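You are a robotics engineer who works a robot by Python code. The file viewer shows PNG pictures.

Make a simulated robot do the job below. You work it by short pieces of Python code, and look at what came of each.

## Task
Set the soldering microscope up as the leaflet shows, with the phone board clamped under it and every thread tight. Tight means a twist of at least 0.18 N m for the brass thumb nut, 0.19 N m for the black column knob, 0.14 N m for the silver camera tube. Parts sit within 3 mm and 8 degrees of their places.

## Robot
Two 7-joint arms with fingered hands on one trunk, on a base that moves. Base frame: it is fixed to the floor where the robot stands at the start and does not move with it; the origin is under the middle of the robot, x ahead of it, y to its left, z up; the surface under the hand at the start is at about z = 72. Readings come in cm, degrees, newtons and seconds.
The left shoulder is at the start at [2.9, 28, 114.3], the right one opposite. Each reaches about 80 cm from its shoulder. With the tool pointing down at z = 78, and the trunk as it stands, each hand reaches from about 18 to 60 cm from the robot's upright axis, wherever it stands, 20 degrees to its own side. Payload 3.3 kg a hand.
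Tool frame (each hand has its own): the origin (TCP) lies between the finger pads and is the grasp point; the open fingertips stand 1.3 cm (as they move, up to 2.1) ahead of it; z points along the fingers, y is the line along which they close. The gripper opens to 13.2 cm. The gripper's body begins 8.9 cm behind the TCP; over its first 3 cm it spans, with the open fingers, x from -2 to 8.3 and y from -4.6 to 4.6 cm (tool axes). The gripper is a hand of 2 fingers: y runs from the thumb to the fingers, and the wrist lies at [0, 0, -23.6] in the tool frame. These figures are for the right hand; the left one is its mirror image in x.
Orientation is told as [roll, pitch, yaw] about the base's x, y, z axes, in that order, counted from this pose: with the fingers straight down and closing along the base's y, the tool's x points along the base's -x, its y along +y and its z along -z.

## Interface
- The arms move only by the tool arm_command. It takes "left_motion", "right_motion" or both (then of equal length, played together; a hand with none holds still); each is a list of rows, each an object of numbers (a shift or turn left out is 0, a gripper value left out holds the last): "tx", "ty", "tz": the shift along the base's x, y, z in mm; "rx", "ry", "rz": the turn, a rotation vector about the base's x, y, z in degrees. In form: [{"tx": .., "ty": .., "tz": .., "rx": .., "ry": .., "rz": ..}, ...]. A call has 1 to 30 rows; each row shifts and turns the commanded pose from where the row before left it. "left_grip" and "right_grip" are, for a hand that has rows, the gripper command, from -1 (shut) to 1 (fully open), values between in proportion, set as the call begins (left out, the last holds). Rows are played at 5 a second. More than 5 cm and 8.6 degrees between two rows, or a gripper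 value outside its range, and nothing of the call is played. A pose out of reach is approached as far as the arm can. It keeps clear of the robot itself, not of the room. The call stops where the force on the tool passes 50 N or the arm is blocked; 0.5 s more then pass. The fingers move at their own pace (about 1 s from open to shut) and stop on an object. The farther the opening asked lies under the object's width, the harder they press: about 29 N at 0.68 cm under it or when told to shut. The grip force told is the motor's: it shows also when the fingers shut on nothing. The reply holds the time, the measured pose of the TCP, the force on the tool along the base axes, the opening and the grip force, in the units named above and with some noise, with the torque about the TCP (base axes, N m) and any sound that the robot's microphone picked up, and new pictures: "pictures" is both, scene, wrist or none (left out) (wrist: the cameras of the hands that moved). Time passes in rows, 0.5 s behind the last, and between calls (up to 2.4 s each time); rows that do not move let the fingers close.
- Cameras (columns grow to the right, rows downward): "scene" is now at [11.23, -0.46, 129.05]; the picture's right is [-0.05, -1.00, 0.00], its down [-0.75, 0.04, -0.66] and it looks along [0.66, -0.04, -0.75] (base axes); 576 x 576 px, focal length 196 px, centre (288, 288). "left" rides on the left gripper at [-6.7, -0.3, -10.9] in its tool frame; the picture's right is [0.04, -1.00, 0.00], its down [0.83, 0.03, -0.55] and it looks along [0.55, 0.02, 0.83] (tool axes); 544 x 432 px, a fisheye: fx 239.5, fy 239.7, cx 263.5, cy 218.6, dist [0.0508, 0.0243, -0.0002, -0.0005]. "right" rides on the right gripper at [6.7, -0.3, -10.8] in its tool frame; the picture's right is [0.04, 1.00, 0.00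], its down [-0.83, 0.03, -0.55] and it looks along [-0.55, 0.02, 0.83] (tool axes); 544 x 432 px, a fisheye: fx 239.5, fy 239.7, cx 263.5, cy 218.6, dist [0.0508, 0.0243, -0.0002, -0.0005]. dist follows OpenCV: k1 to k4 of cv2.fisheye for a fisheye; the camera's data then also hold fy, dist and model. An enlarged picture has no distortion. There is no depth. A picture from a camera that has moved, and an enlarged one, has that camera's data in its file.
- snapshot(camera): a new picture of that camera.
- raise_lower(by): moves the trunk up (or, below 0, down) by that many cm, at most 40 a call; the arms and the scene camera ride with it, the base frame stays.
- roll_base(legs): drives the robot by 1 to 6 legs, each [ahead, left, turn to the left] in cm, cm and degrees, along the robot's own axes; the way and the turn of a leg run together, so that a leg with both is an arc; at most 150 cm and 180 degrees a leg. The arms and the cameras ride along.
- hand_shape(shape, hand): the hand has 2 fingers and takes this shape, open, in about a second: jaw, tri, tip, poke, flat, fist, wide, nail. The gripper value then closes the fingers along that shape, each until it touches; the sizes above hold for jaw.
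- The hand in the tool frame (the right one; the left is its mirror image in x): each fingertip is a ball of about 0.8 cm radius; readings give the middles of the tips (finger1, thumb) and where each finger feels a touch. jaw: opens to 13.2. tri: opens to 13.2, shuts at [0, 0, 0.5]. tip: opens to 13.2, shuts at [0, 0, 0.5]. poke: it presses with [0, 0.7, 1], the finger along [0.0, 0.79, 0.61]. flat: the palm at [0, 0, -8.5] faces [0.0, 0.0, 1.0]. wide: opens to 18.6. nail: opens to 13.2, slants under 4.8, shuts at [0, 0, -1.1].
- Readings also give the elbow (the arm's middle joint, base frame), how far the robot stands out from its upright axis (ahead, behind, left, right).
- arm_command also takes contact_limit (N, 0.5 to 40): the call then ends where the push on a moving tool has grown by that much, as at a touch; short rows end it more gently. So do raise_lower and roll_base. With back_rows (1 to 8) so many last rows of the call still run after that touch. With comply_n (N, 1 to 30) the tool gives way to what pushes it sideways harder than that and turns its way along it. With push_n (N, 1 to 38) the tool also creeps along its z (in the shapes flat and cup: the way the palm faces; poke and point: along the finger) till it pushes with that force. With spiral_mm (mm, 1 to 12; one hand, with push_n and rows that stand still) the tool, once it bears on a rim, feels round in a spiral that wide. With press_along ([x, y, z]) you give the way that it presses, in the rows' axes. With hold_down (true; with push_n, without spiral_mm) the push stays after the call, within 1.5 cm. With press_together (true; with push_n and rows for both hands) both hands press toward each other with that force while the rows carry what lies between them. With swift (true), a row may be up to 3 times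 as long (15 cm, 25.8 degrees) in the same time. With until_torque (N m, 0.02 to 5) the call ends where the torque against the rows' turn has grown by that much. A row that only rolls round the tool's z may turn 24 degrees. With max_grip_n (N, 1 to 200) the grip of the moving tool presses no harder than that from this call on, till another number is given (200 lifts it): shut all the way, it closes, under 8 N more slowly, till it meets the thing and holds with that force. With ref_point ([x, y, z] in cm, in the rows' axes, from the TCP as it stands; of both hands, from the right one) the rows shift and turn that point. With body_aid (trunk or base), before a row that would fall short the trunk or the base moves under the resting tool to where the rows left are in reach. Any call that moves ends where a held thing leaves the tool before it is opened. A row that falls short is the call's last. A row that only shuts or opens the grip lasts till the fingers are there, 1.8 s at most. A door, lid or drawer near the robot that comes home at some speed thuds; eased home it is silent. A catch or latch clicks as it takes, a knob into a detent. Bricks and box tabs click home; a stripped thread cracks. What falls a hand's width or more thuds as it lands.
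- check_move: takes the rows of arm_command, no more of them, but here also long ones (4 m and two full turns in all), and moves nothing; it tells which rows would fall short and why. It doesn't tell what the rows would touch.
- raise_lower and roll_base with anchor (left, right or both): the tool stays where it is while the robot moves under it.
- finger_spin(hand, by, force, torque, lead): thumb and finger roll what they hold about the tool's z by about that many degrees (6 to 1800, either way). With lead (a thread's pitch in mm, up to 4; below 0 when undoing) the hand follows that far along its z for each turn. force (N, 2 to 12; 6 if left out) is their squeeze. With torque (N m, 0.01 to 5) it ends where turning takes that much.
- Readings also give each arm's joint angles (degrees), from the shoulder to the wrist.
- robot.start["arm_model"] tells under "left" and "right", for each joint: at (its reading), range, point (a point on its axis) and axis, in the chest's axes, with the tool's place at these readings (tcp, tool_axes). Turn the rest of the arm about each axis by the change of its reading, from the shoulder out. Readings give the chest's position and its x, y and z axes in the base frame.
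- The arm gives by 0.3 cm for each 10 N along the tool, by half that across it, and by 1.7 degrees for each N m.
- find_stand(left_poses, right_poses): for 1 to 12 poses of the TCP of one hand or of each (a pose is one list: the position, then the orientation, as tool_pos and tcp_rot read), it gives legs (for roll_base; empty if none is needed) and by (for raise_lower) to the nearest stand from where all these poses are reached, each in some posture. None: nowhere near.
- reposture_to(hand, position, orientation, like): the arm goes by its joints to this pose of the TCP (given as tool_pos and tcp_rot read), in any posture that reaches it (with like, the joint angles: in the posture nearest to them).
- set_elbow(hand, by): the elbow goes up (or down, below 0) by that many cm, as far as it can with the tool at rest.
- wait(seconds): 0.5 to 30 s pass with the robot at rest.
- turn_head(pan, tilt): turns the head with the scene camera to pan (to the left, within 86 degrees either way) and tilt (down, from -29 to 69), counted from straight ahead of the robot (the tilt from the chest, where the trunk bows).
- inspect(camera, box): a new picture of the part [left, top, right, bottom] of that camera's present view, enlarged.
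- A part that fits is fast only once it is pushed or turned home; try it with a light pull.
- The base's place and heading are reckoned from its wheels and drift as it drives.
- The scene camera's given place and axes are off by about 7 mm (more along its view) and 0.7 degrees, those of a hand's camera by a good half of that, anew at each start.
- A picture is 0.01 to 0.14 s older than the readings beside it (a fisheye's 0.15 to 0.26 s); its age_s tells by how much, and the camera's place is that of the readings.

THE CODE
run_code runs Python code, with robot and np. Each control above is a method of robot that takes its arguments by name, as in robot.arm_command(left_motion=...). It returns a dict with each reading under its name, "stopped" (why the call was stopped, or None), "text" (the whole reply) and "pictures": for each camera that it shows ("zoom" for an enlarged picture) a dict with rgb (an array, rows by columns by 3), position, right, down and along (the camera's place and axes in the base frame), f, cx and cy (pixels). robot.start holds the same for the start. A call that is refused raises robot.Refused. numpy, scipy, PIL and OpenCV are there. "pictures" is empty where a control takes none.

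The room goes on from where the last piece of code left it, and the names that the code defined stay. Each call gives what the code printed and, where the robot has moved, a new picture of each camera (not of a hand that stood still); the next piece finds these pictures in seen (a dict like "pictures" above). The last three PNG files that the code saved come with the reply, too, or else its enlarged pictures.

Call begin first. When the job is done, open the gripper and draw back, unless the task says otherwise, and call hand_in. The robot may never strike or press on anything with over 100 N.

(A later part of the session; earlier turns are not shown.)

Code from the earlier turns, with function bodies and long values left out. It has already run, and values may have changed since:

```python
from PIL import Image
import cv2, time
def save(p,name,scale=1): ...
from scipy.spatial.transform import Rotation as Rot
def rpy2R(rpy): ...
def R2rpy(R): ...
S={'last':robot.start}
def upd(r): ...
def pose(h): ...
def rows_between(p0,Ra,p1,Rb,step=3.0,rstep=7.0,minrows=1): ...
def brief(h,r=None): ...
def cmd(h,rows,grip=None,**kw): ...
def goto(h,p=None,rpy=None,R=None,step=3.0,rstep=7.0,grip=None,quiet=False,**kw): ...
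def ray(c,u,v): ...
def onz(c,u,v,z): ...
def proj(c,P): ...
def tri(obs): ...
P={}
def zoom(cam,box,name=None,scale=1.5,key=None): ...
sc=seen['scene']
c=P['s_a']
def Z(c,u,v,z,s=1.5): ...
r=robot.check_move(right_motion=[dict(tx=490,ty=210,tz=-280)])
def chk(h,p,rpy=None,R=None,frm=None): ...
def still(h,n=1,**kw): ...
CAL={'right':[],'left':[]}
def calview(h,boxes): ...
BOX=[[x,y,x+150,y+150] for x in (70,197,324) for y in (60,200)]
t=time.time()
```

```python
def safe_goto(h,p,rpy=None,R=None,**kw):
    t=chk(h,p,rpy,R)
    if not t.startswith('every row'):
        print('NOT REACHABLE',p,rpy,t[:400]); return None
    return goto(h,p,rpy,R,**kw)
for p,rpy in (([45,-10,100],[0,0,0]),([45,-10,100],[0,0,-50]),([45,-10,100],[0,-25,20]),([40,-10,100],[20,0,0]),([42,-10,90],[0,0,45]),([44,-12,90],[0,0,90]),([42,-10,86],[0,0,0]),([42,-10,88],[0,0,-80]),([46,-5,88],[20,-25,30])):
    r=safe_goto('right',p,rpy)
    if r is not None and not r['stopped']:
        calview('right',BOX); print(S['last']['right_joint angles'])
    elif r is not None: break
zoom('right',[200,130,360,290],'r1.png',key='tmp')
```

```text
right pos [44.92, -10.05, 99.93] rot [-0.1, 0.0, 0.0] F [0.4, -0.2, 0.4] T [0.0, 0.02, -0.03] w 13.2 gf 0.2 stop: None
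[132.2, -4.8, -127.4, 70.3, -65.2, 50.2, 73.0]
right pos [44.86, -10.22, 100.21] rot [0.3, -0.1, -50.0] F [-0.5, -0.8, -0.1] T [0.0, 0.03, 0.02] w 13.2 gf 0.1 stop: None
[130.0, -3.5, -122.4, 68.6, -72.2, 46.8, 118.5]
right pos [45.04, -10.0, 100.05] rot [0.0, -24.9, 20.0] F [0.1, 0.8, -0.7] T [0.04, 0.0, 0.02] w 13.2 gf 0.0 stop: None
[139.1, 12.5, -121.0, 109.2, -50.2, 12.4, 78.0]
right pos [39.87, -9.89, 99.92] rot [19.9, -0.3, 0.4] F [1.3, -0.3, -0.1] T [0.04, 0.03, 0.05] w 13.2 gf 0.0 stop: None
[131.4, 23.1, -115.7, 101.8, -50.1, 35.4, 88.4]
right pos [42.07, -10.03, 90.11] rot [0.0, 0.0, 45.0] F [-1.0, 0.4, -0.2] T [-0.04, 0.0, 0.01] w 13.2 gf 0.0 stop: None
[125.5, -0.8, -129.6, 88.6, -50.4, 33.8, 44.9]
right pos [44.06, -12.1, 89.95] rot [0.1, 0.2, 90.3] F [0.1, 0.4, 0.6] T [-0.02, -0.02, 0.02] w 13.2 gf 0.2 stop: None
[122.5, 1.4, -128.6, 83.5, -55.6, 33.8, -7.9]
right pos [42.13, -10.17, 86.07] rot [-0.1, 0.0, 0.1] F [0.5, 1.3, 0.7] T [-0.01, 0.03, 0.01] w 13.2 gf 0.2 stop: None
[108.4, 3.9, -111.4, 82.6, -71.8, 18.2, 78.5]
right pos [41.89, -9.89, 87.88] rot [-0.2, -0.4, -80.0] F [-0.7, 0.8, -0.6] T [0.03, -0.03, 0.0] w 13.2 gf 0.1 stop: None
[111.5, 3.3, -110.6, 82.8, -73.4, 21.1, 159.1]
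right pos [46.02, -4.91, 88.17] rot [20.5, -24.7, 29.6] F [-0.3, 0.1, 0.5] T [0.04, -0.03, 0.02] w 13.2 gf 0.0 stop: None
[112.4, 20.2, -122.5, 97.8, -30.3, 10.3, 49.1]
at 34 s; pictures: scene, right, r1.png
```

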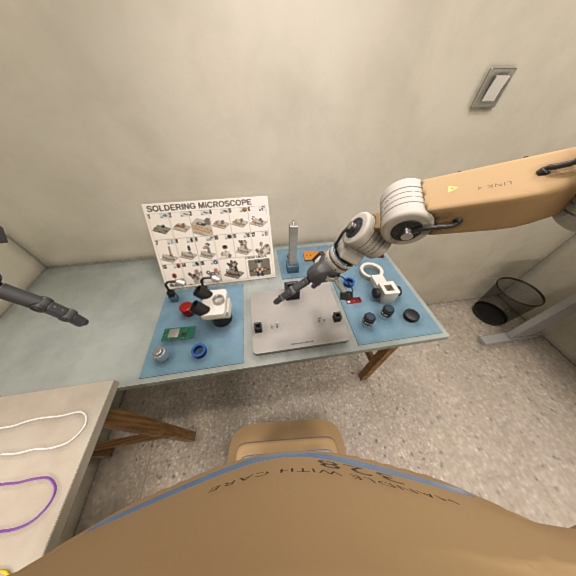

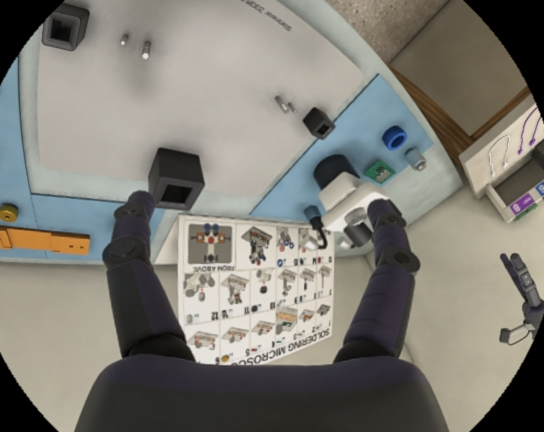

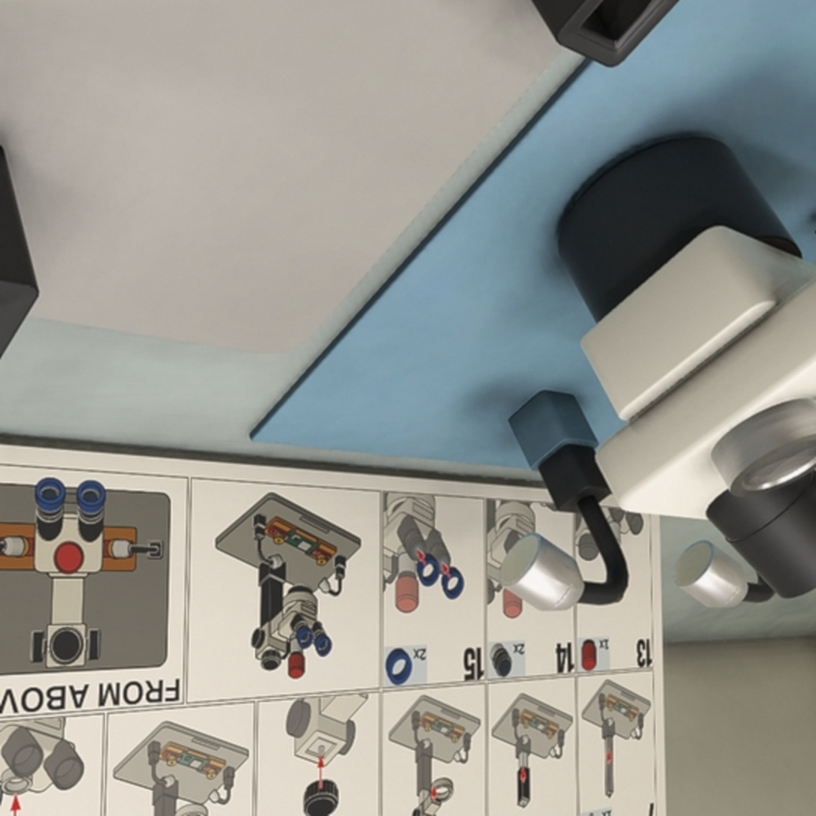

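```python
from scipy.optimize import least_squares
from scipy.sparse import lil_matrix
sift=cv2.SIFT_create(nfeatures=1500,contrastThreshold=0.02)
def camR(c): 
    M=np.stack([c['right'],c['down'],c['along']],1).astype(float); U,_,Vt=np.linalg.svd(M); return U@Vt
def feats(pics):
    D=[];X=[];F=[]
    for c in pics:
        g=cv2.cvtColor(np.asarray(c['rgb']).astype(np.uint8),cv2.COLOR_RGB2GRAY)
        k,d=sift.detectAndCompute(g,None)
        if d is None: continue
        uv=np.array([kk.pt for kk in k])-0.25
        ok=np.array([kk.size<14 for kk in k])
        x=np.c_[(uv[:,0]-c['cx'])/c['f'],(uv[:,1]-c['cy'])/c['f'],np.ones(len(uv))]; x/=np.linalg.norm(x,axis=1)[:,None]
        d=np.sqrt(d/(d.sum(1,keepdims=True)+1e-9))
        D.append(d[ok]);X.append(x[ok])
    return np.concatenate(X),np.concatenate(D).astype(np.float32)
def prep(h):
    for v in CAL[h]:
        if 'X' not in v:
            v['X'],v['D']=feats(v['pics'])
            v['Rc']=Rot.from_matrix([camR(c) for c in v['pics']]).mean().as_matrix()
            v['pc']=np.mean([c['position'] for c in v['pics']],0)
def match(a,b,tol=0.02):
    da=a['X']@a['Rc'].T; db=b['X']@b['Rc'].T
    bf=cv2.BFMatcher(); m=bf.knnMatch(a['D'],b['D'],k=2)
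    out=[]
    t=b['pc']-a['pc']
    for m1,m2 in m:
        if m1.distance<0.75*m2.distance:
            i,j=m1.queryIdx,m1.trainIdx
            if np.dot(a['X'][i],b['X'][j])>np.cos(0.01): continue
            n=np.cross(t,da[i]); n/=np.linalg.norm(n)
            if abs(n@db[j])<tol:
                A=np.stack([da[i],-db[j]],1); s=np.linalg.lstsq(A,t,rcond=None)[0]
                Pp=a['pc']+s[0]*da[i]
                if s.min()>15 and s.max()<200 and Pp[2]>-25: out.append((i,j))
    return out
prep('right')
V=CAL['right']; M={}
for i in range(len(V)):
    for j in range(i+1,len(V)):
        M[i,j]=match(V[i],V[j])
print({k:len(v) for k,v in M.items()})
print([np.round(np.std([c['position'] for c in v['pics']],0),3) for v in V])
```

```text
{(0, 1): 540, (0, 2): 341, (0, 3): 152, (0, 4): 549, (0, 5): 156, (0, 6): 11, (0, 7): 668, (0, 8): 96, (0, 9): 63, (1, 2): 322, (1, 3): 376, (1, 4): 598, (1, 5): 309, (1, 6): 74, (1, 7): 1001, (1, 8): 12, (1, 9): 156, (2, 3): 178, (2, 4): 217, (2, 5): 110, (2, 6): 33, (2, 7): 133, (2, 8): 698, (2, 9): 41, (3, 4): 693, (3, 5): 342, (3, 6): 80, (3, 7): 208, (3, 8): 4, (3, 9): 550, (4, 5): 481, (4, 6): 140, (4, 7): 651, (4, 8): 39, (4, 9): 429, (5, 6): 435, (5, 7): 298, (5, 8): 77, (5, 9): 341, (6, 7): 49, (6, 8): 37, (6, 9): 107, (7, 8): 143, (7, 9): 79, (8, 9): 2}
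[array([0., 0., 0.]), array([0., 0., 0.]), array([0., 0., 0.]), array([0., 0., 0.]), array([0., 0., 0.]), array([0., 0., 0.]), array([0., 0., 0.]), array([0., 0., 0.]), array([0., 0., 0.]), array([0., 0., 0.])]
at 34 s; pictures: none, as the robot has not moved
```

```python
def calibrate(h,M,sp=0.03,sr=0.05,maxm=250):
    V=CAL[h]; n=len(V); rng=np.random.default_rng(0)
    pairs=[]
    for (i,j),m in M.items():
        if len(m)<8: continue
        m=np.array(m)
        if len(m)>maxm: m=m[rng.choice(len(m),maxm,replace=False)]
        if np.linalg.norm(V[i]['pc']-V[j]['pc'])<2: continue
        pairs.append((i,j,V[i]['X'][m[:,0]],V[j]['X'][m[:,1]]))
    def poses(x):
        dR=Rot.from_rotvec(x[:3],degrees=True).as_matrix(); out=[]
        for k,v in enumerate(V):
            e=x[6+6*k:12+6*k]
            Re=Rot.from_rotvec(e[:3],degrees=True).as_matrix()
            pc=v['pc']+v['Rc']@x[3:6]
            out.append((Re@v['Rc']@dR, v['p']+Re@(pc-v['p'])+e[3:]))
        return out
    def epi(x):
        Q=poses(x); r=[]
        for i,j,a,b in pairs:
            da=a@Q[i][0].T; db=b@Q[j][0].T; t=Q[j][1]-Q[i][1]; t=t/np.linalg.norm(t)
            na=np.cross(t,da); nb=np.cross(t,db)
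            r.append(np.sum(na*db,1)/np.sqrt(np.sum(na**2,1)+np.sum(nb**2,1)))
        return np.concatenate(r)
    def res(x,s):
        e=epi(x)/s; e=np.sign(e)*np.sqrt(np.log1p(e**2))
        pe=x[6:].reshape(n,6)/np.array([sr]*3+[sp]*3)
        return np.r_[e,pe.ravel()]
    x=np.zeros(6+6*n); print('before median',np.median(abs(epi(x))))
    for s in (0.005,0.0015,0.0008):
        o=least_squares(res,x,args=(s,),max_nfev=30); x=o.x
        print(s,x[:6],'median',np.median(abs(epi(x))))
    cov=np.linalg.inv(o.jac.T@o.jac); print('sd',np.sqrt(np.diag(cov))[:6])
    print(x[6:].reshape(n,6))
    return x
xr=calibrate('right',M)
```

```text
before median 0.0033103973806676845
0.005 [ 0.502  0.361  0.274 -0.012  0.066 -0.694] median 0.00023515447135581582
0.0015 [ 0.477  0.355  0.295 -0.006  0.064 -0.711] median 0.00014990109851189645
0.0008 [ 0.469  0.36   0.298 -0.009  0.063 -0.713] median 0.00013853434885594622
sd [0.026 0.034 0.041 0.017 0.034 0.04 ]
[[ 0.002  0.067 -0.055  0.002 -0.006  0.008]
 [ 0.048  0.054 -0.026 -0.031 -0.058 -0.02 ]
 [ 0.014  0.043  0.015 -0.014  0.061  0.02 ]
 [ 0.035 -0.045  0.064 -0.01   0.052  0.104]
 [-0.016 -0.068 -0.006  0.066  0.092 -0.07 ]
 [ 0.028 -0.028  0.049  0.048  0.035 -0.02 ]
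 [ 0.02  -0.041 -0.022  0.015 -0.048  0.026]
 [-0.062  0.021  0.001 -0.035 -0.006 -0.013]
 [ 0.002 -0.027  0.008 -0.009 -0.049 -0.044]
 [ 0.023  0.029 -0.023 -0.032 -0.075  0.01 ]]
at 34 s; pictures: none, as the robot has not moved
```

```python
L=[]
for i in range(8):
    r=upd(robot.wait(seconds=0.5)); L.append(r['right_tool_pos']+r['right_tcp_rot'] if isinstance(r['right_tool_pos'],list) else np.r_[r['right_tool_pos'],r['right_tcp_rot']])
print(np.array(L))
for i in range(3):
    c=robot.snapshot(camera='right')['pictures']['right']; print(c['position'],c['right'],c['along'])
def zsave(cam,box,name,rot=False,scale=1.5):
    p=zoom(cam,box,None,key=name)
    im=Image.fromarray(np.asarray(p['rgb']).astype(np.uint8)); 
    im=im.resize((int(im.width*scale),int(im.height*scale)),Image.LANCZOS)
    if rot: im=im.rotate(180)
    im.save(name); return p
zsave('right',[180,210,280,310],'l1.png',True)
zsave('right',[235,270,335,370],'l2.png',True)
zsave('right',[180,280,270,370],'l3.png',True)
```

```text
[[ 46.    -4.92  88.19  20.5  -24.7   29.5 ]
 [ 46.    -4.92  88.19  20.5  -24.7   29.5 ]
 [ 46.    -4.92  88.19  20.5  -24.7   29.5 ]
 [ 46.    -4.92  88.19  20.5  -24.7   29.5 ]
 [ 46.    -4.92  88.19  20.5  -24.7   29.5 ]
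 [ 46.    -4.92  88.19  20.5  -24.7   29.5 ]
 [ 46.    -4.92  88.19  20.5  -24.7   29.5 ]
 [ 46.    -4.92  88.19  20.5  -24.7   29.5 ]]
[ 39.14 -13.29  94.39] [-0.621  0.725  0.298] [ 0.565  0.677 -0.471]
[ 39.14 -13.29  94.39] [-0.621  0.725  0.298] [ 0.565  0.677 -0.471]
[ 39.14 -13.29  94.39] [-0.621  0.725  0.298] [ 0.565  0.677 -0.471]
at 38 s; pictures: scene, l1.png, l2.png, l3.png
```

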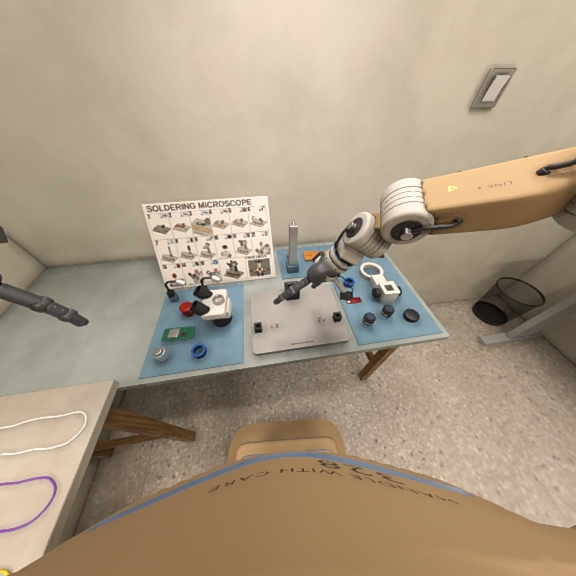

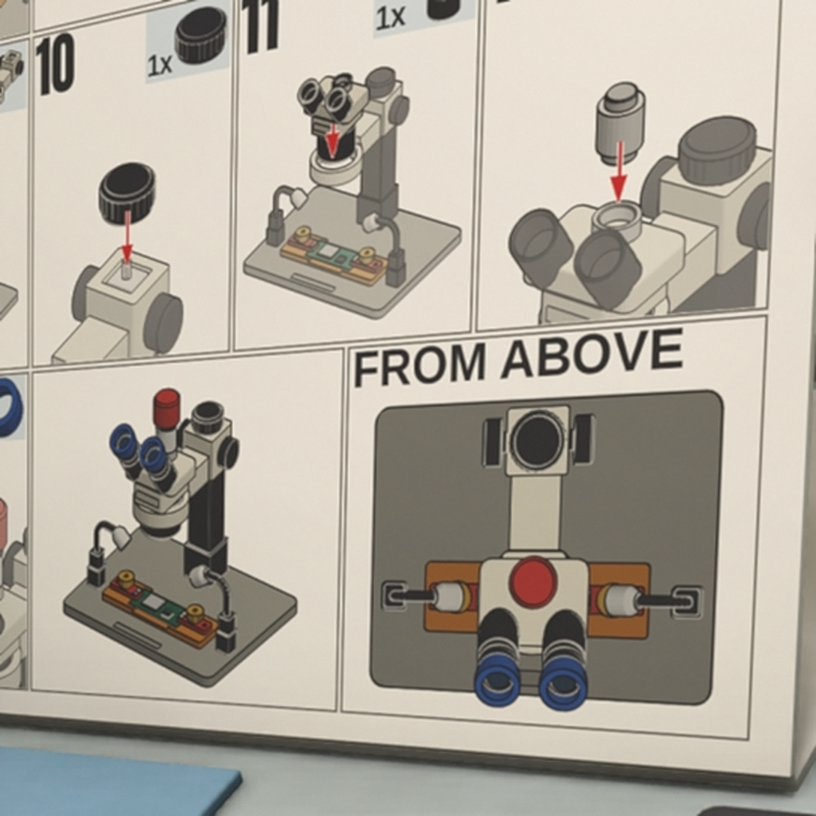

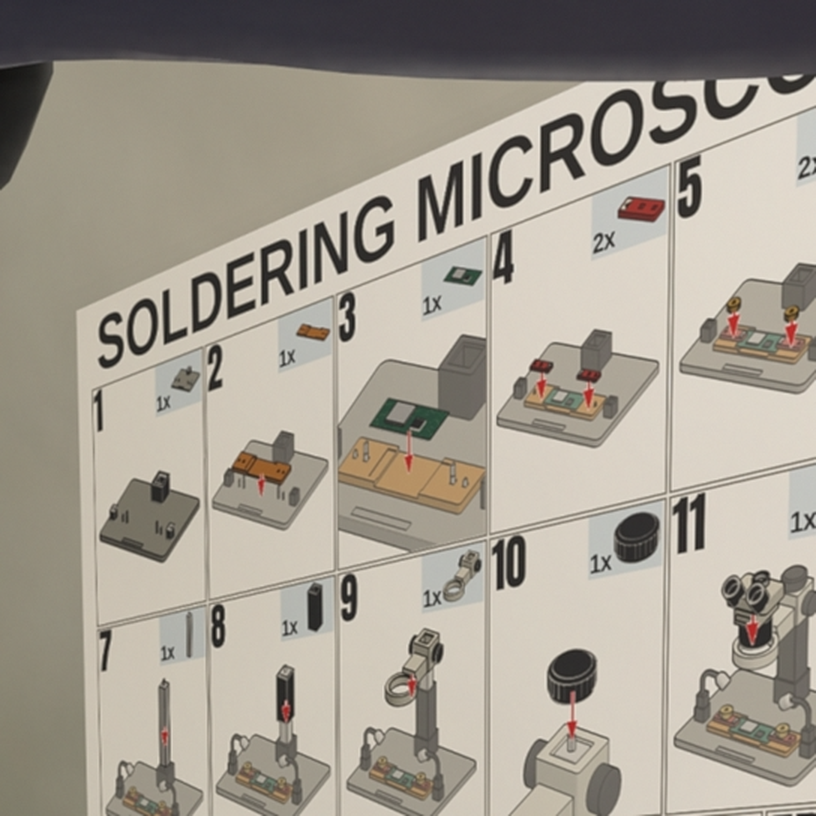

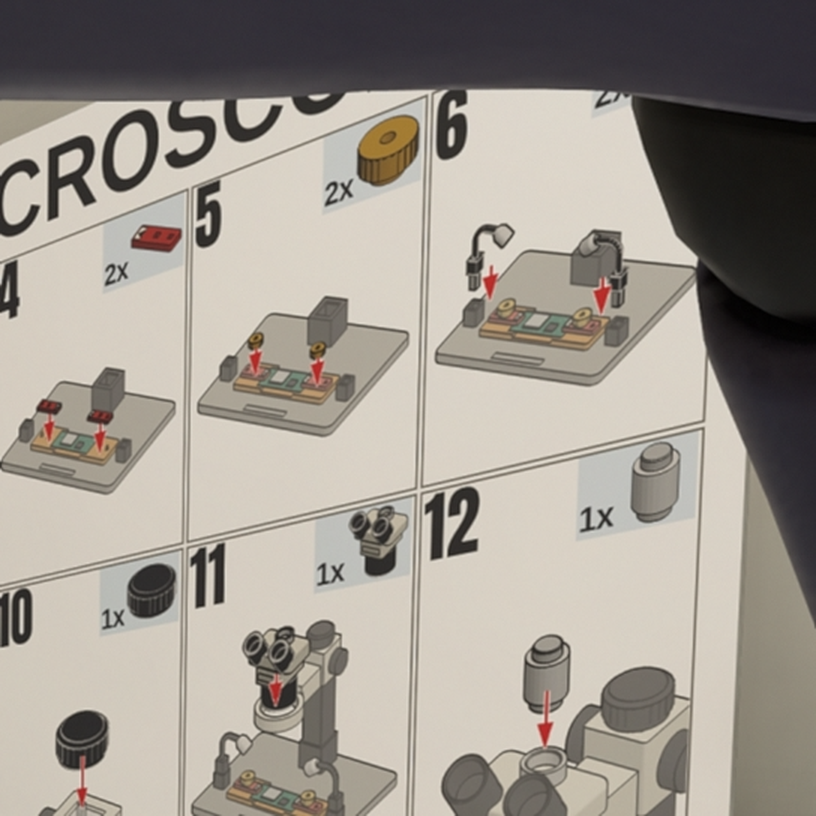

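```python
safe_goto('right',[40,-12,98],[0,0,0]); safe_goto('right',[32,-42,100],[0,0,30])
for p,rpy in (([42,30,100],[0,0,60]),([45,12,100],[0,0,110]),([42,12,100],[0,0,180]),([42,12,100],[0,0,225]),([45,20,100],[0,-25,180]),([40,28,98],[-20,0,170]),([44,3,90],[0,0,150]),([44,3,90],[0,0,90]),([44,3,88],[0,0,180]),([46,25,98],[15,-30,180])):
    r=safe_goto('left',p,rpy)
    if r is not None and not r['stopped']:
        calview('left',BOX); print(S['last']['left_joint angles'])
    elif r is not None: break
zsave('left',[200,200,360,360],'l1.png',True)
```

```text
right pos [40.02, -12.19, 97.94] rot [0.0, 0.1, -0.2] F [-0.1, -0.5, -0.3] T [0.0, 0.02, 0.0] w 13.2 gf 0.1 stop: None
right pos [31.91, -41.7, 100.19] rot [-0.3, 0.1, 30.0] F [0.8, 0.9, 0.0] T [0.04, -0.01, -0.01] w 13.2 gf 0.0 stop: None
left pos [42.01, 29.93, 100.0] rot [0.3, -0.2, 60.1] F [-1.1, 0.5, -0.3] T [-0.02, -0.01, -0.01] w 13.2 gf 0.0 stop: None
[137.6, 29.0, -128.8, 93.5, -74.9, 37.3, -63.9]
left pos [44.87, 12.04, 99.78] rot [-0.5, -0.2, 110.1] F [-0.2, 0.4, -0.1] T [-0.01, 0.01, -0.02] w 13.2 gf 0.0 stop: None
[129.8, -0.2, -121.8, 71.9, -72.6, 44.4, -1.6]
left pos [41.96, 12.02, 99.9] rot [-0.1, 0.3, 179.9] F [0.6, -0.3, -0.3] T [0.04, 0.02, 0.0] w 13.2 gf 0.1 stop: None
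[131.8, 4.4, -117.9, 83.5, -70.9, 41.4, 76.1]
left pos [42.27, 12.14, 100.0] rot [-0.1, 0.1, -134.7] F [0.1, -0.3, 0.2] T [-0.01, 0.0, 0.01] w 13.2 gf 0.1 stop: None
[132.7, 3.9, -119.7, 83.0, -69.2, 42.8, 121.4]
NOT REACHABLE [45, 20, 100] [0, -25, 180] left hand would fall short: row 2, 3 (row 2: joint 3 at its end (1 is at the shoulder); short by 0.7 cm and 4.0 degrees; the last pose is in reach with the trunk moved by 15.0 cm; with body_aid the robot looks for a place from which the rows are in reach)
left fingertips at the last pose, as now bent (base frame): [[44.7, 12.6, 99.6], [44.6, 27.5, 99.5]]
left pos [39.97, 27.96, 98.1] rot [-19.9, -0.1, 169.8] F [-1.0, 0.0, -0.6] T [-0.03, -0.01, 0.01] w 13.2 gf 0.0 stop: None
[141.4, 10.7, -135.5, 105.4, -68.7, 32.2, 66.8]
left pos [43.78, 3.15, 89.89] rot [-0.2, -0.1, 150.3] F [0.2, 0.6, -0.1] T [0.01, 0.0, 0.0] w 13.2 gf 0.1 stop: None
[119.5, -14.1, -126.4, 67.4, -58.4, 40.0, 54.8]
left pos [44.13, 2.86, 89.93] rot [0.4, -0.1, 89.9] F [0.2, -0.4, -0.2] T [0.02, 0.02, 0.02] w 13.2 gf 0.0 stop: None
[118.3, -15.1, -127.0, 64.4, -59.1, 41.1, -7.2]
left pos [43.87, 2.81, 88.14] rot [-0.3, -0.1, -180.0] F [1.0, -0.7, 0.5] T [0.02, 0.0, 0.01] w 13.2 gf 0.1 stop: None
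[110.7, -13.8, -116.3, 59.6, -72.2, 30.4, 73.9]
NOT REACHABLE [46, 25, 98] [15, -30, 180] left hand would fall short: row 2, 3 (row 2: joint 3 at its end (1 is at the shoulder); short by 1.1 cm and 1.0 degrees; the last pose is in reach with the trunk moved by 15.0 cm; with body_aid the robot looks for a place from which the rows are in reach)
left fingertips at the last pose, as now bent (base frame): [[46.8, 18.0, 99.2], [44.9, 32.3, 95.8]]
at 66 s; pictures: scene, right, left, l1.png
```

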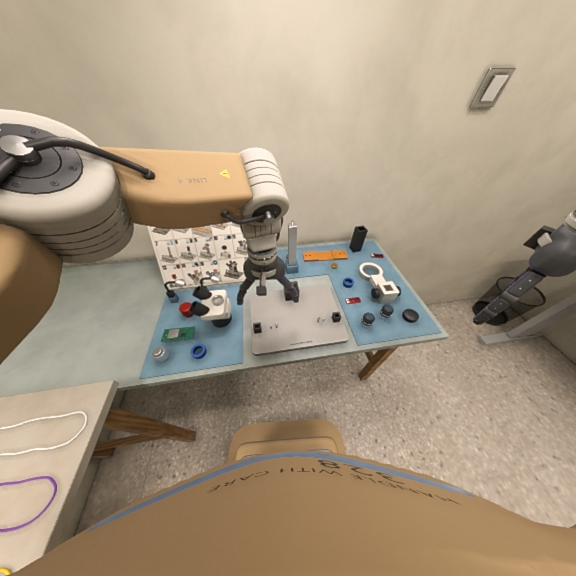

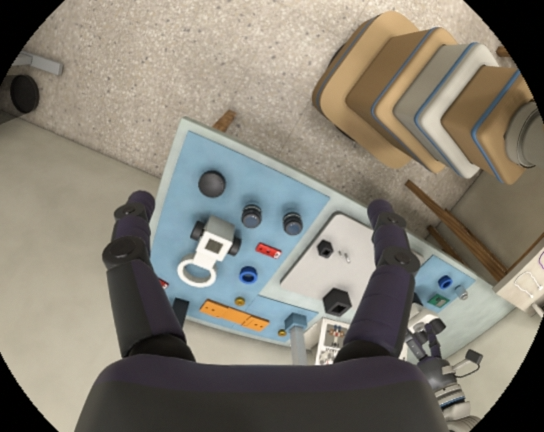

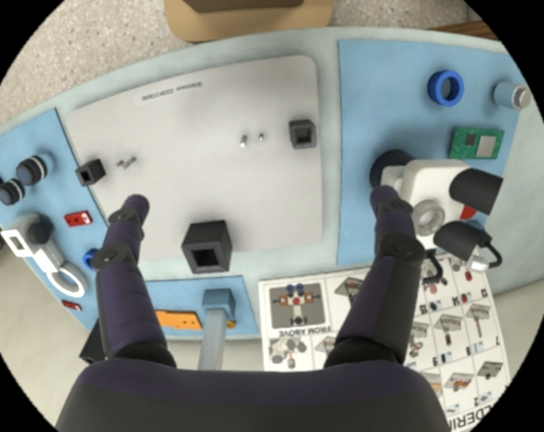

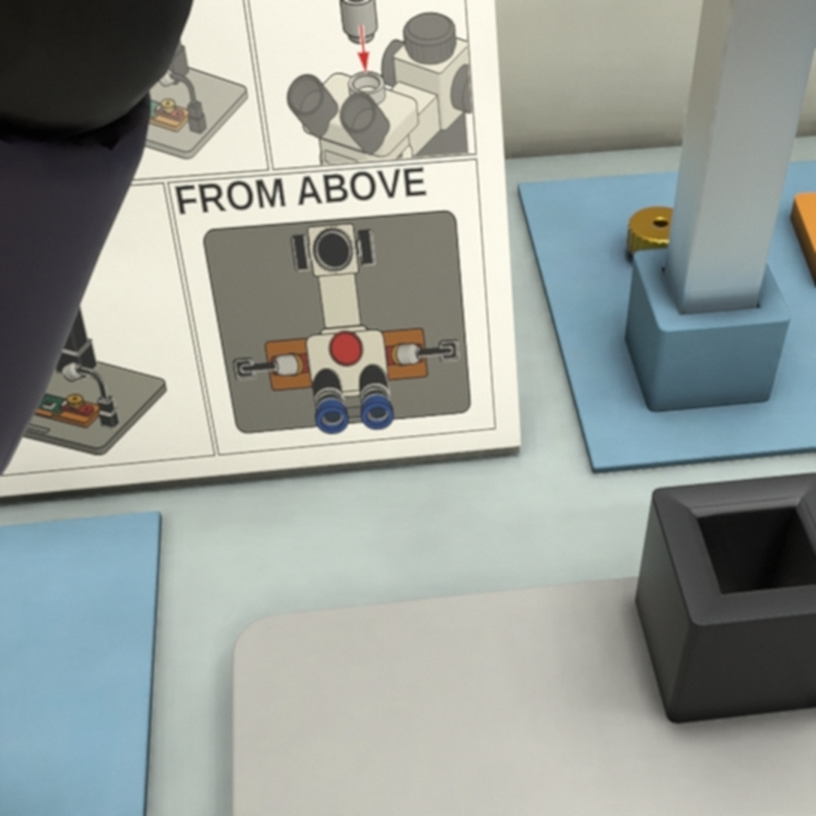

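```python
r=upd(robot.raise_lower(by=13)); print(r['text'])
for p,rpy in (([45,20,101],[0,-25,180]),([46,25,99],[15,-30,180])):
    r=safe_goto('left',p,rpy)
    if r is not None and not r['stopped']:
        calview('left',BOX); print(S['last']['left_joint angles'])
    elif r is not None: break
prep('left'); V=CAL['left']; ML={}
for i in range(len(V)):
    for j in range(i+1,len(V)):
        ML[i,j]=match(V[i],V[j])
print({k:len(v) for k,v in ML.items()})
xl=calibrate('left',ML,sp=0.05)
xr=calibrate('right',M,sp=0.05)
zsave('left',[200,200,360,360],'l1.png',True)
```

```text
time_s: 68.2
left_tool_pos: [43.98, 2.99, 100.94]
left_tcp_rot: [-0.2, 0.1, 179.8]
left_contact_force: [0.5, 0.1, 0.9]
left_ft_torque: [0.01, 0.0, 0.0]
left_gripper_width: 13.2
left_grasp_force: 0.1
left_shape: jaw
left_fingertips: [[0.05, 7.4, 0.49], [0.01, -7.49, 0.48]]
left_joint angles: [102.9, -15.0, -105.8, 48.3, -83.7, 21.2, 62.6]
left_elbow: [29.07, 18.03, 132.37]
right_tool_pos: [31.92, -41.79, 112.93]
right_tcp_rot: [-0.3, 0.1, 30.0]
right_contact_force: [0.6, 0.0, -0.3]
right_ft_torque: [0.02, 0.02, 0.0]
right_gripper_width: 13.2
right_grasp_force: 0.0
right_shape: jaw
right_fingertips: [[-0.01, 7.42, 0.54], [0.01, -7.4, 0.49]]
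right_joint angles: [154.3, 53.8, -139.6, 113.5, -83.9, 32.0, 15.8]
right_elbow: [12.35, -50.54, 143.11]
trunk travel left (down, up): [-55.5, 20.6]
robot x, y, heading: [-0.09, -0.13, 0.1]
stands out: [48.7, 28.0, 34.1, 58.4]
chest position: [0.65, -0.24, 127.27]
chest axes: [[0.9999, 0.0, -0.0137], [0.0, 1.0, 0.0022], [0.0137, -0.0022, 0.9999]]
head pan, tilt: [-3.1, 48.4]
NOT REACHABLE [45, 20, 101] [0, -25, 180] left hand would fall short: row 2 (row 2: joint 3 at its end (1 is at the shoulder); short by 6.5 cm and 9.0 degrees; the last pose is in reach with the trunk moved by 5.0 cm; with body_aid the robot looks for a place from which the rows are in reach)
left fingertips at the last pose, as now bent (base frame): [[44.8, 12.6, 100.7], [44.8, 27.5, 100.7]]
NOT REACHABLE [46, 25, 99] [15, -30, 180] left hand would fall short: row 3 (row 3: joint 3 at its end (1 is at the shoulder); short by 7.3 cm and 12.0 degrees; another posture of the arm reaches the last pose; with body_aid the robot looks for a place from which the rows are in reach)
left fingertips at the last pose, as now bent (base frame): [[46.7, 17.8, 100.4], [44.8, 32.2, 97.0]]
{(0, 1): 404, (0, 2): 168, (0, 3): 137, (0, 4): 161, (0, 5): 195, (0, 6): 464, (0, 7): 80, (1, 2): 463, (1, 3): 210, (1, 4): 146, (1, 5): 829, (1, 6): 409, (1, 7): 112, (2, 3): 575, (2, 4): 564, (2, 5): 394, (2, 6): 57, (2, 7): 677, (3, 4): 775, (3, 5): 142, (3, 6): 7, (3, 7): 256, (4, 5): 114, (4, 6): 7, (4, 7): 188, (5, 6): 254, (5, 7): 196, (6, 7): 97}
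before median 0.0019593487178436093
0.005 [-0.03  -0.138 -0.065  0.402  0.289 -0.297] median 0.00021768522804004509
0.0015 [-0.017 -0.123 -0.098  0.395  0.257 -0.237] median 0.00014362944354243085
0.0008 [-0.012 -0.119 -0.107  0.395  0.24  -0.201] median 0.00013939860092376308
sd [0.025 0.054 0.076 0.027 0.117 0.154]
[[ 0.015  0.038 -0.091  0.032 -0.001  0.009]
 [-0.027 -0.076  0.12   0.061  0.05  -0.029]
 [ 0.014 -0.047  0.045 -0.071 -0.124 -0.017]
 [-0.007  0.021  0.082  0.039  0.065  0.018]
 [-0.068  0.023 -0.036 -0.036  0.003  0.001]
 [ 0.047  0.003  0.014 -0.003 -0.004  0.043]
 [ 0.032  0.005 -0.062 -0.049 -0.048 -0.018]
 [-0.009  0.028 -0.071  0.027  0.06  -0.008]]
before median 0.0033103973806676845
0.005 [ 0.505  0.366  0.267 -0.011  0.078 -0.691] median 0.00020100419500939637
0.0015 [ 0.479  0.359  0.284 -0.008  0.07  -0.705] median 0.0001415125792312911
0.0008 [ 0.47   0.359  0.291 -0.009  0.064 -0.708] median 0.00013762220818839798
sd [0.026 0.041 0.05  0.026 0.054 0.063]
[[-0.003  0.06  -0.056  0.002 -0.003  0.011]
 [ 0.045  0.048 -0.027 -0.035 -0.059 -0.024]
 [ 0.003  0.035  0.014 -0.015  0.067  0.02 ]
 [ 0.016 -0.025  0.06  -0.007  0.062  0.118]
 [-0.023 -0.069 -0.008  0.068  0.095 -0.076]
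 [ 0.022 -0.028  0.047  0.048  0.035 -0.021]
 [ 0.015 -0.025 -0.019  0.02  -0.052  0.031]
 [-0.066  0.015  0.    -0.035 -0.006 -0.014]
 [ 0.004 -0.041  0.009 -0.011 -0.056 -0.054]
 [ 0.027  0.031 -0.018 -0.036 -0.083  0.008]]
at 68 s; pictures: scene, right, left, l1.png
```

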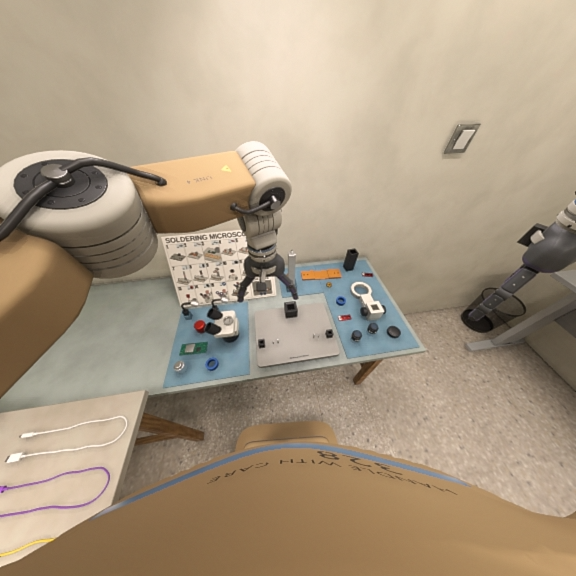

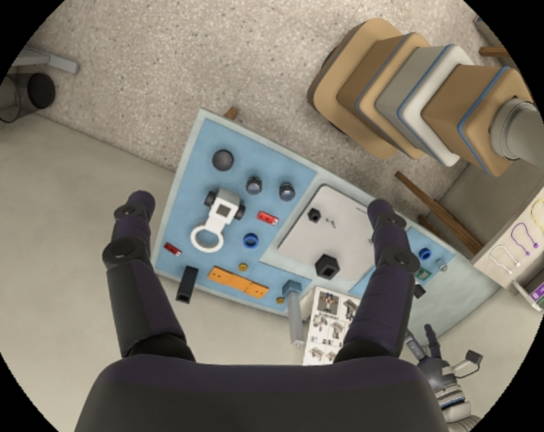

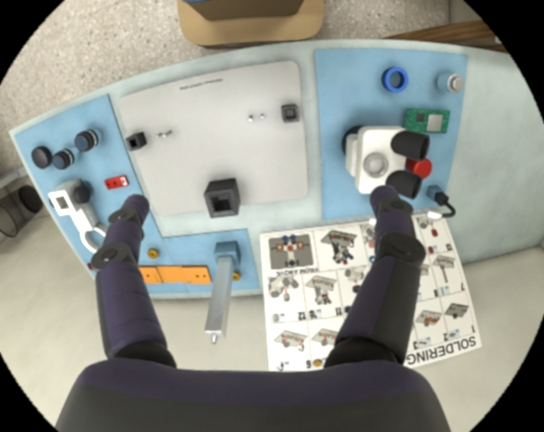

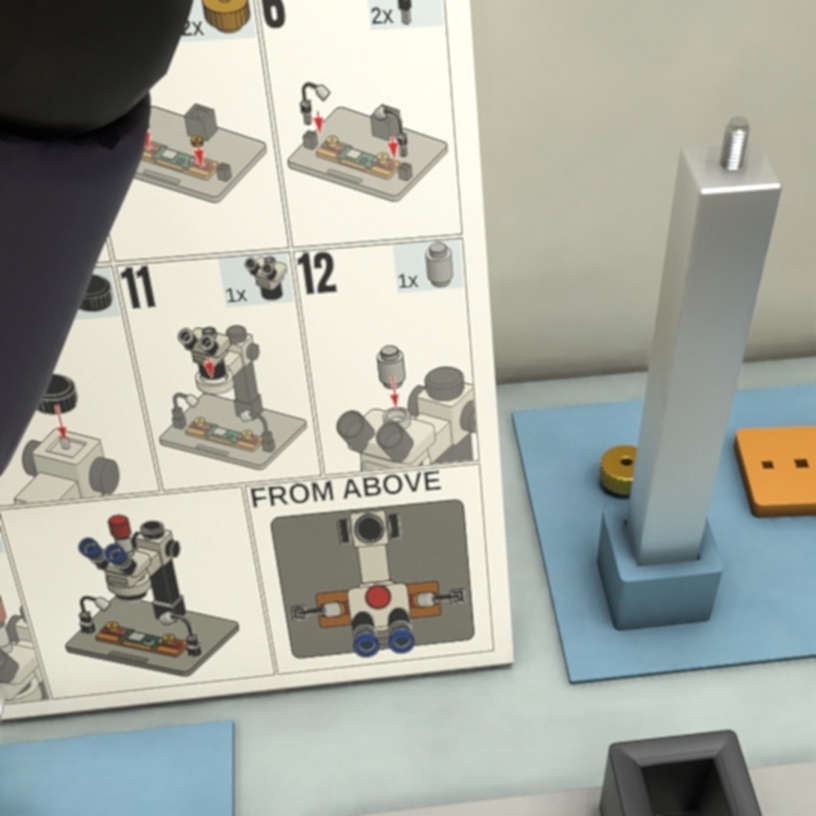

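```python
for p,rpy in (([46,10,100],[20,-20,150]),([48,15,100],[25,0,100]),([48,20,100],[0,30,100]),([48,20,100],[-30,0,100]),([46,15,100],[0,-25,180])):
    r=safe_goto('left',p,rpy)
    if r is not None and not r['stopped']:
        calview('left',BOX); print(S['last']['left_joint angles'])
    elif r is not None: break
prep('left'); V=CAL['left']; ML={}
for i in range(len(V)):
    for j in range(i+1,len(V)):
        ML[i,j]=match(V[i],V[j])
xl=calibrate('left',ML,sp=0.05)
zsave('left',[200,200,360,360],'l1.png',True)
```

```text
NOT REACHABLE [46, 10, 100] [20, -20, 150] left hand would fall short: row 2 (row 2: joint 3 at its end (1 is at the shoulder); short by 3.0 cm and 16.0 degrees; the last pose is in reach with the trunk moved by -5.0 cm; with body_aid the robot looks for a place from which the rows are in reach)
left fingertips at the last pose, as now bent (base frame): [[43.0, 3.5, 102.1], [48.5, 16.5, 97.3]]
NOT REACHABLE [48, 15, 100] [25, 0, 100] left hand would fall short: row 4, 5 (row 4: joint 3 at its end (1 is at the shoulder); short by 2.6 cm and 16.0 degrees; no clear posture reaches the last pose from here; it does with the base 10.0 cm ahead and 0.0 to the left; it does with the tool turned by [3.0, -15.0, 0.0] degrees about the base axes; with body_aid the robot looks for a place from which the rows are in reach)
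left fingertips 
left pos [48.11, 20.16, 100.27] rot [0.0, 30.2, 99.9] F [-0.6, 0.0, -0.2] T [-0.02, 0.0, -0.02] w 13.2 gf 0.1 stop: None
[103.1, 38.7, -114.0, 84.6, -47.3, 26.5, -25.5]
left pos [47.95, 19.92, 99.93] rot [-29.7, 0.1, 100.2] F [-0.2, 0.4, 0.7] T [0.0, -0.03, 0.04] w 13.2 gf 0.1 stop: None
[110.7, 18.4, -119.3, 108.4, -66.8, -18.4, 8.2]
NOT REACHABLE [46, 15, 100] [0, -25, 180] left hand would fall short: row 4, 5 (row 4: joint 3 at its end (1 is at the shoulder); short by 0.7 cm and 12.0 degrees; another posture of the arm reaches the last pose; with body_aid the robot looks for a place from which the rows are in reach)
left fingertips at the last pose, as now bent (base frame): [[45.6, 7.5, 99.4], [45.7, 22.4, 99.4]]
before median 0.0021849707771538873
0.005 [-0.022 -0.039 -0.216  0.377  0.254 -0.258] median 0.00020168170183216066
0.0015 [-0.015 -0.024 -0.236  0.374  0.244 -0.236] median 0.00014841926239671444
0.0008 [-0.012 -0.023 -0.237  0.374  0.247 -0.229] median 0.00014559208110230675
sd [0.023 0.037 0.05  0.025 0.046 0.059]
[[ 0.032  0.03  -0.096 -0.038 -0.023  0.023]
 [-0.012 -0.082  0.117  0.051  0.039 -0.02 ]
 [ 0.022 -0.05   0.044 -0.066 -0.133 -0.004]
 [ 0.001  0.006  0.08   0.037  0.066  0.03 ]
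 [-0.063  0.064 -0.038 -0.08  -0.001  0.019]
 [ 0.054 -0.006  0.011  0.02  -0.006  0.056]
 [ 0.049  0.001 -0.064 -0.034 -0.055 -0.002]
 [-0.003  0.02  -0.075  0.054  0.064  0.006]
 [ 0.016  0.023 -0.018  0.012  0.017 -0.084]
 [-0.085 -0.01   0.001  0.044  0.032 -0.023]]
at 74 s; pictures: scene, left, l1.png
```

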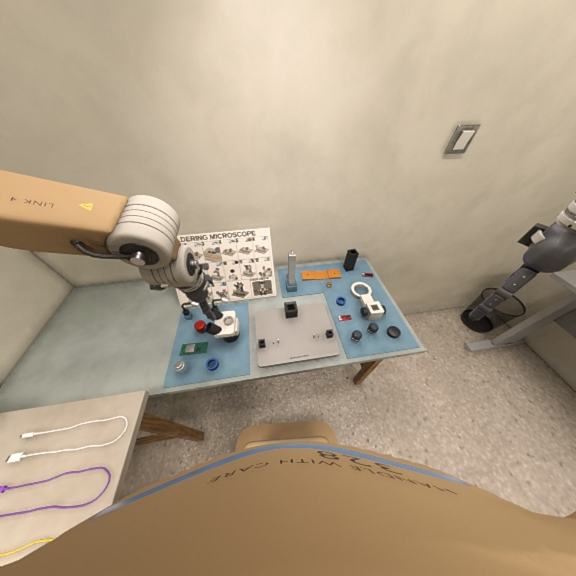

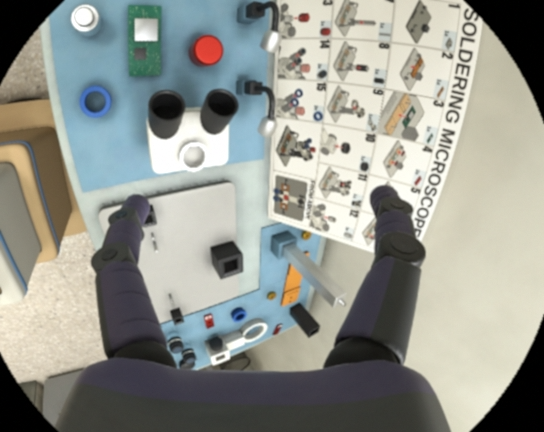

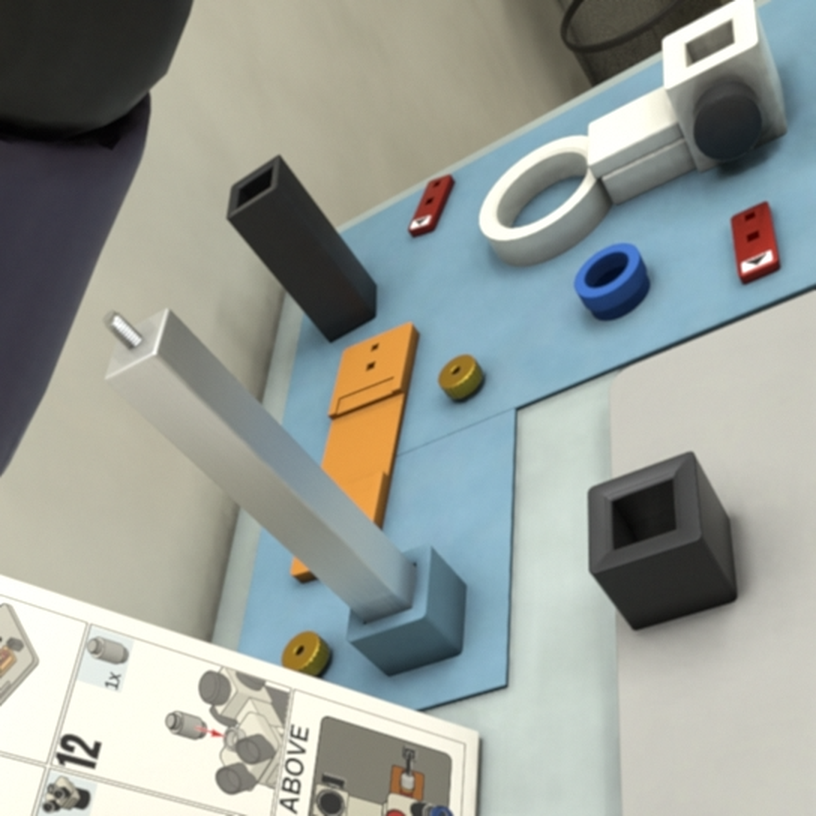

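```python
from PIL import ImageDraw
CORR={'right':xr[:6].copy(),'left':xl[:6].copy()}
def fix(c,h):
    if h not in CORR: return c
    Rc=camR(c); x=CORR[h]; R=Rc@Rot.from_rotvec(x[:3],degrees=True).as_matrix()
    d=dict(c); d['position']=np.array(c['position'])+Rc@x[3:6]; d['right'],d['down'],d['along']=R[:,0],R[:,1],R[:,2]; d['h']=h; return d
def projN(c,Q):
    q=np.asarray(Q,float)-np.array(c['position']); x,y,z=q@np.array(c['right']),q@np.array(c['down']),q@np.array(c['along'])
    if c.get('dist') is not None:
        rr=np.maximum(np.hypot(x,y),1e-9); t=np.arctan2(rr,z); k=c['dist']; td=t*(1+k[0]*t**2+k[1]*t**4+k[2]*t**6+k[3]*t**8)
        return np.stack([c['cx']+c['f']*td*x/rr,c['cy']+c['fy']*td*y/rr],-1)
    z=np.where(z>0.1,z,1e-6)
    return np.stack([c['cx']+c['f']*x/z,c['cy']+c['f']*y/z],-1)
def ortho_raw(c,ctr,half,N=800,yaw=0):
    s=(np.arange(N)-(N-1)/2)*(2*half/N)
    a,b=np.meshgrid(-s,-s)   # a: along y (cols), b: along x (rows)
    cy,sy=np.cos(np.radians(yaw)),np.sin(np.radians(yaw))
    Q=np.stack([ctr[0]+b*cy-a*sy,ctr[1]+b*sy+a*cy,np.full_like(a,ctr[2])],-1)
    uv=projN(c,Q).astype(np.float32)
    im=cv2.remap(np.asarray(c['rgb']).astype(np.uint8),uv[...,0],uv[...,1],cv2.INTER_CUBIC)
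    H,W=c['rgb'].shape[:2]; ok=(uv[...,0]>0)&(uv[...,0]<W-1)&(uv[...,1]>0)&(uv[...,1]<H-1)
    return im,ok
def ortho(cs,ctr,half,name=None,N=800,grid=1.0,gamma=1.0):
    if isinstance(cs,dict): cs=[cs]
    acc=np.zeros((N,N,3));w=np.zeros((N,N))
    for c in cs:
        im,ok=ortho_raw(c,ctr,half,N); acc+=im*ok[...,None]; w+=ok
    a=acc/np.maximum(w,1)[...,None]
    im=Image.fromarray((255*(a/255)**gamma).astype(np.uint8)); d=ImageDraw.Draw(im,'RGBA'); k=N/(2*half)
    if grid:
        for x in np.arange(np.ceil((ctr[0]-half)/grid)*grid,ctr[0]+half,grid):
            r=(N-1)/2-(x-ctr[0])*k; d.line([(0,r),(N,r)],fill=(255,255,0,60)); d.text((2,r-11),'%g'%round(x,2),fill=(255,0,255,255))
        for y in np.arange(np.ceil((ctr[1]-half)/grid)*grid,ctr[1]+half,grid):
            cc=(N-1)/2-(y-ctr[1])*k; d.line([(cc,0),(cc,N)],fill=(255,255,0,60)); d.text((cc+2,2),'%g'%round(y,2),fill=(255,0,255,255))
    if name: im.save(name)
    O[name]=(np.array(ctr,float),half,N,cs)
    return im
O={}
def opt(name,u,v):
    ctr,half,N,cs=O[name]; k=N/(2*half); return np.array([ctr[0]-(v-(N-1)/2)/k,ctr[1]-(u-(N-1)/2)/k,ctr[2]])
def views(h,k): return [fix(c,h) for c in CAL[h][k]['pics']]
def montage(ims,name,cols=2):
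    w,hh=ims[0].size; rows=(len(ims)+cols-1)//cols
    m=Image.new('RGB',(w*cols,hh*rows))
    for i,im in enumerate(ims): m.paste(im,((i%cols)*w,(i//cols)*hh))
    m.save(name)
ortho(views('right',7),[47,-6,73],18,'o1.png',N=1000,grid=2)
ortho(views('left',7),[47,-6,73],18,'o2.png',N=1000,grid=2)
ortho(views('right',6),[47,-6,73],18,'o3.png',N=1000,grid=2)
```

```text
at 74 s; pictures: o1.png, o2.png, o3.png
```

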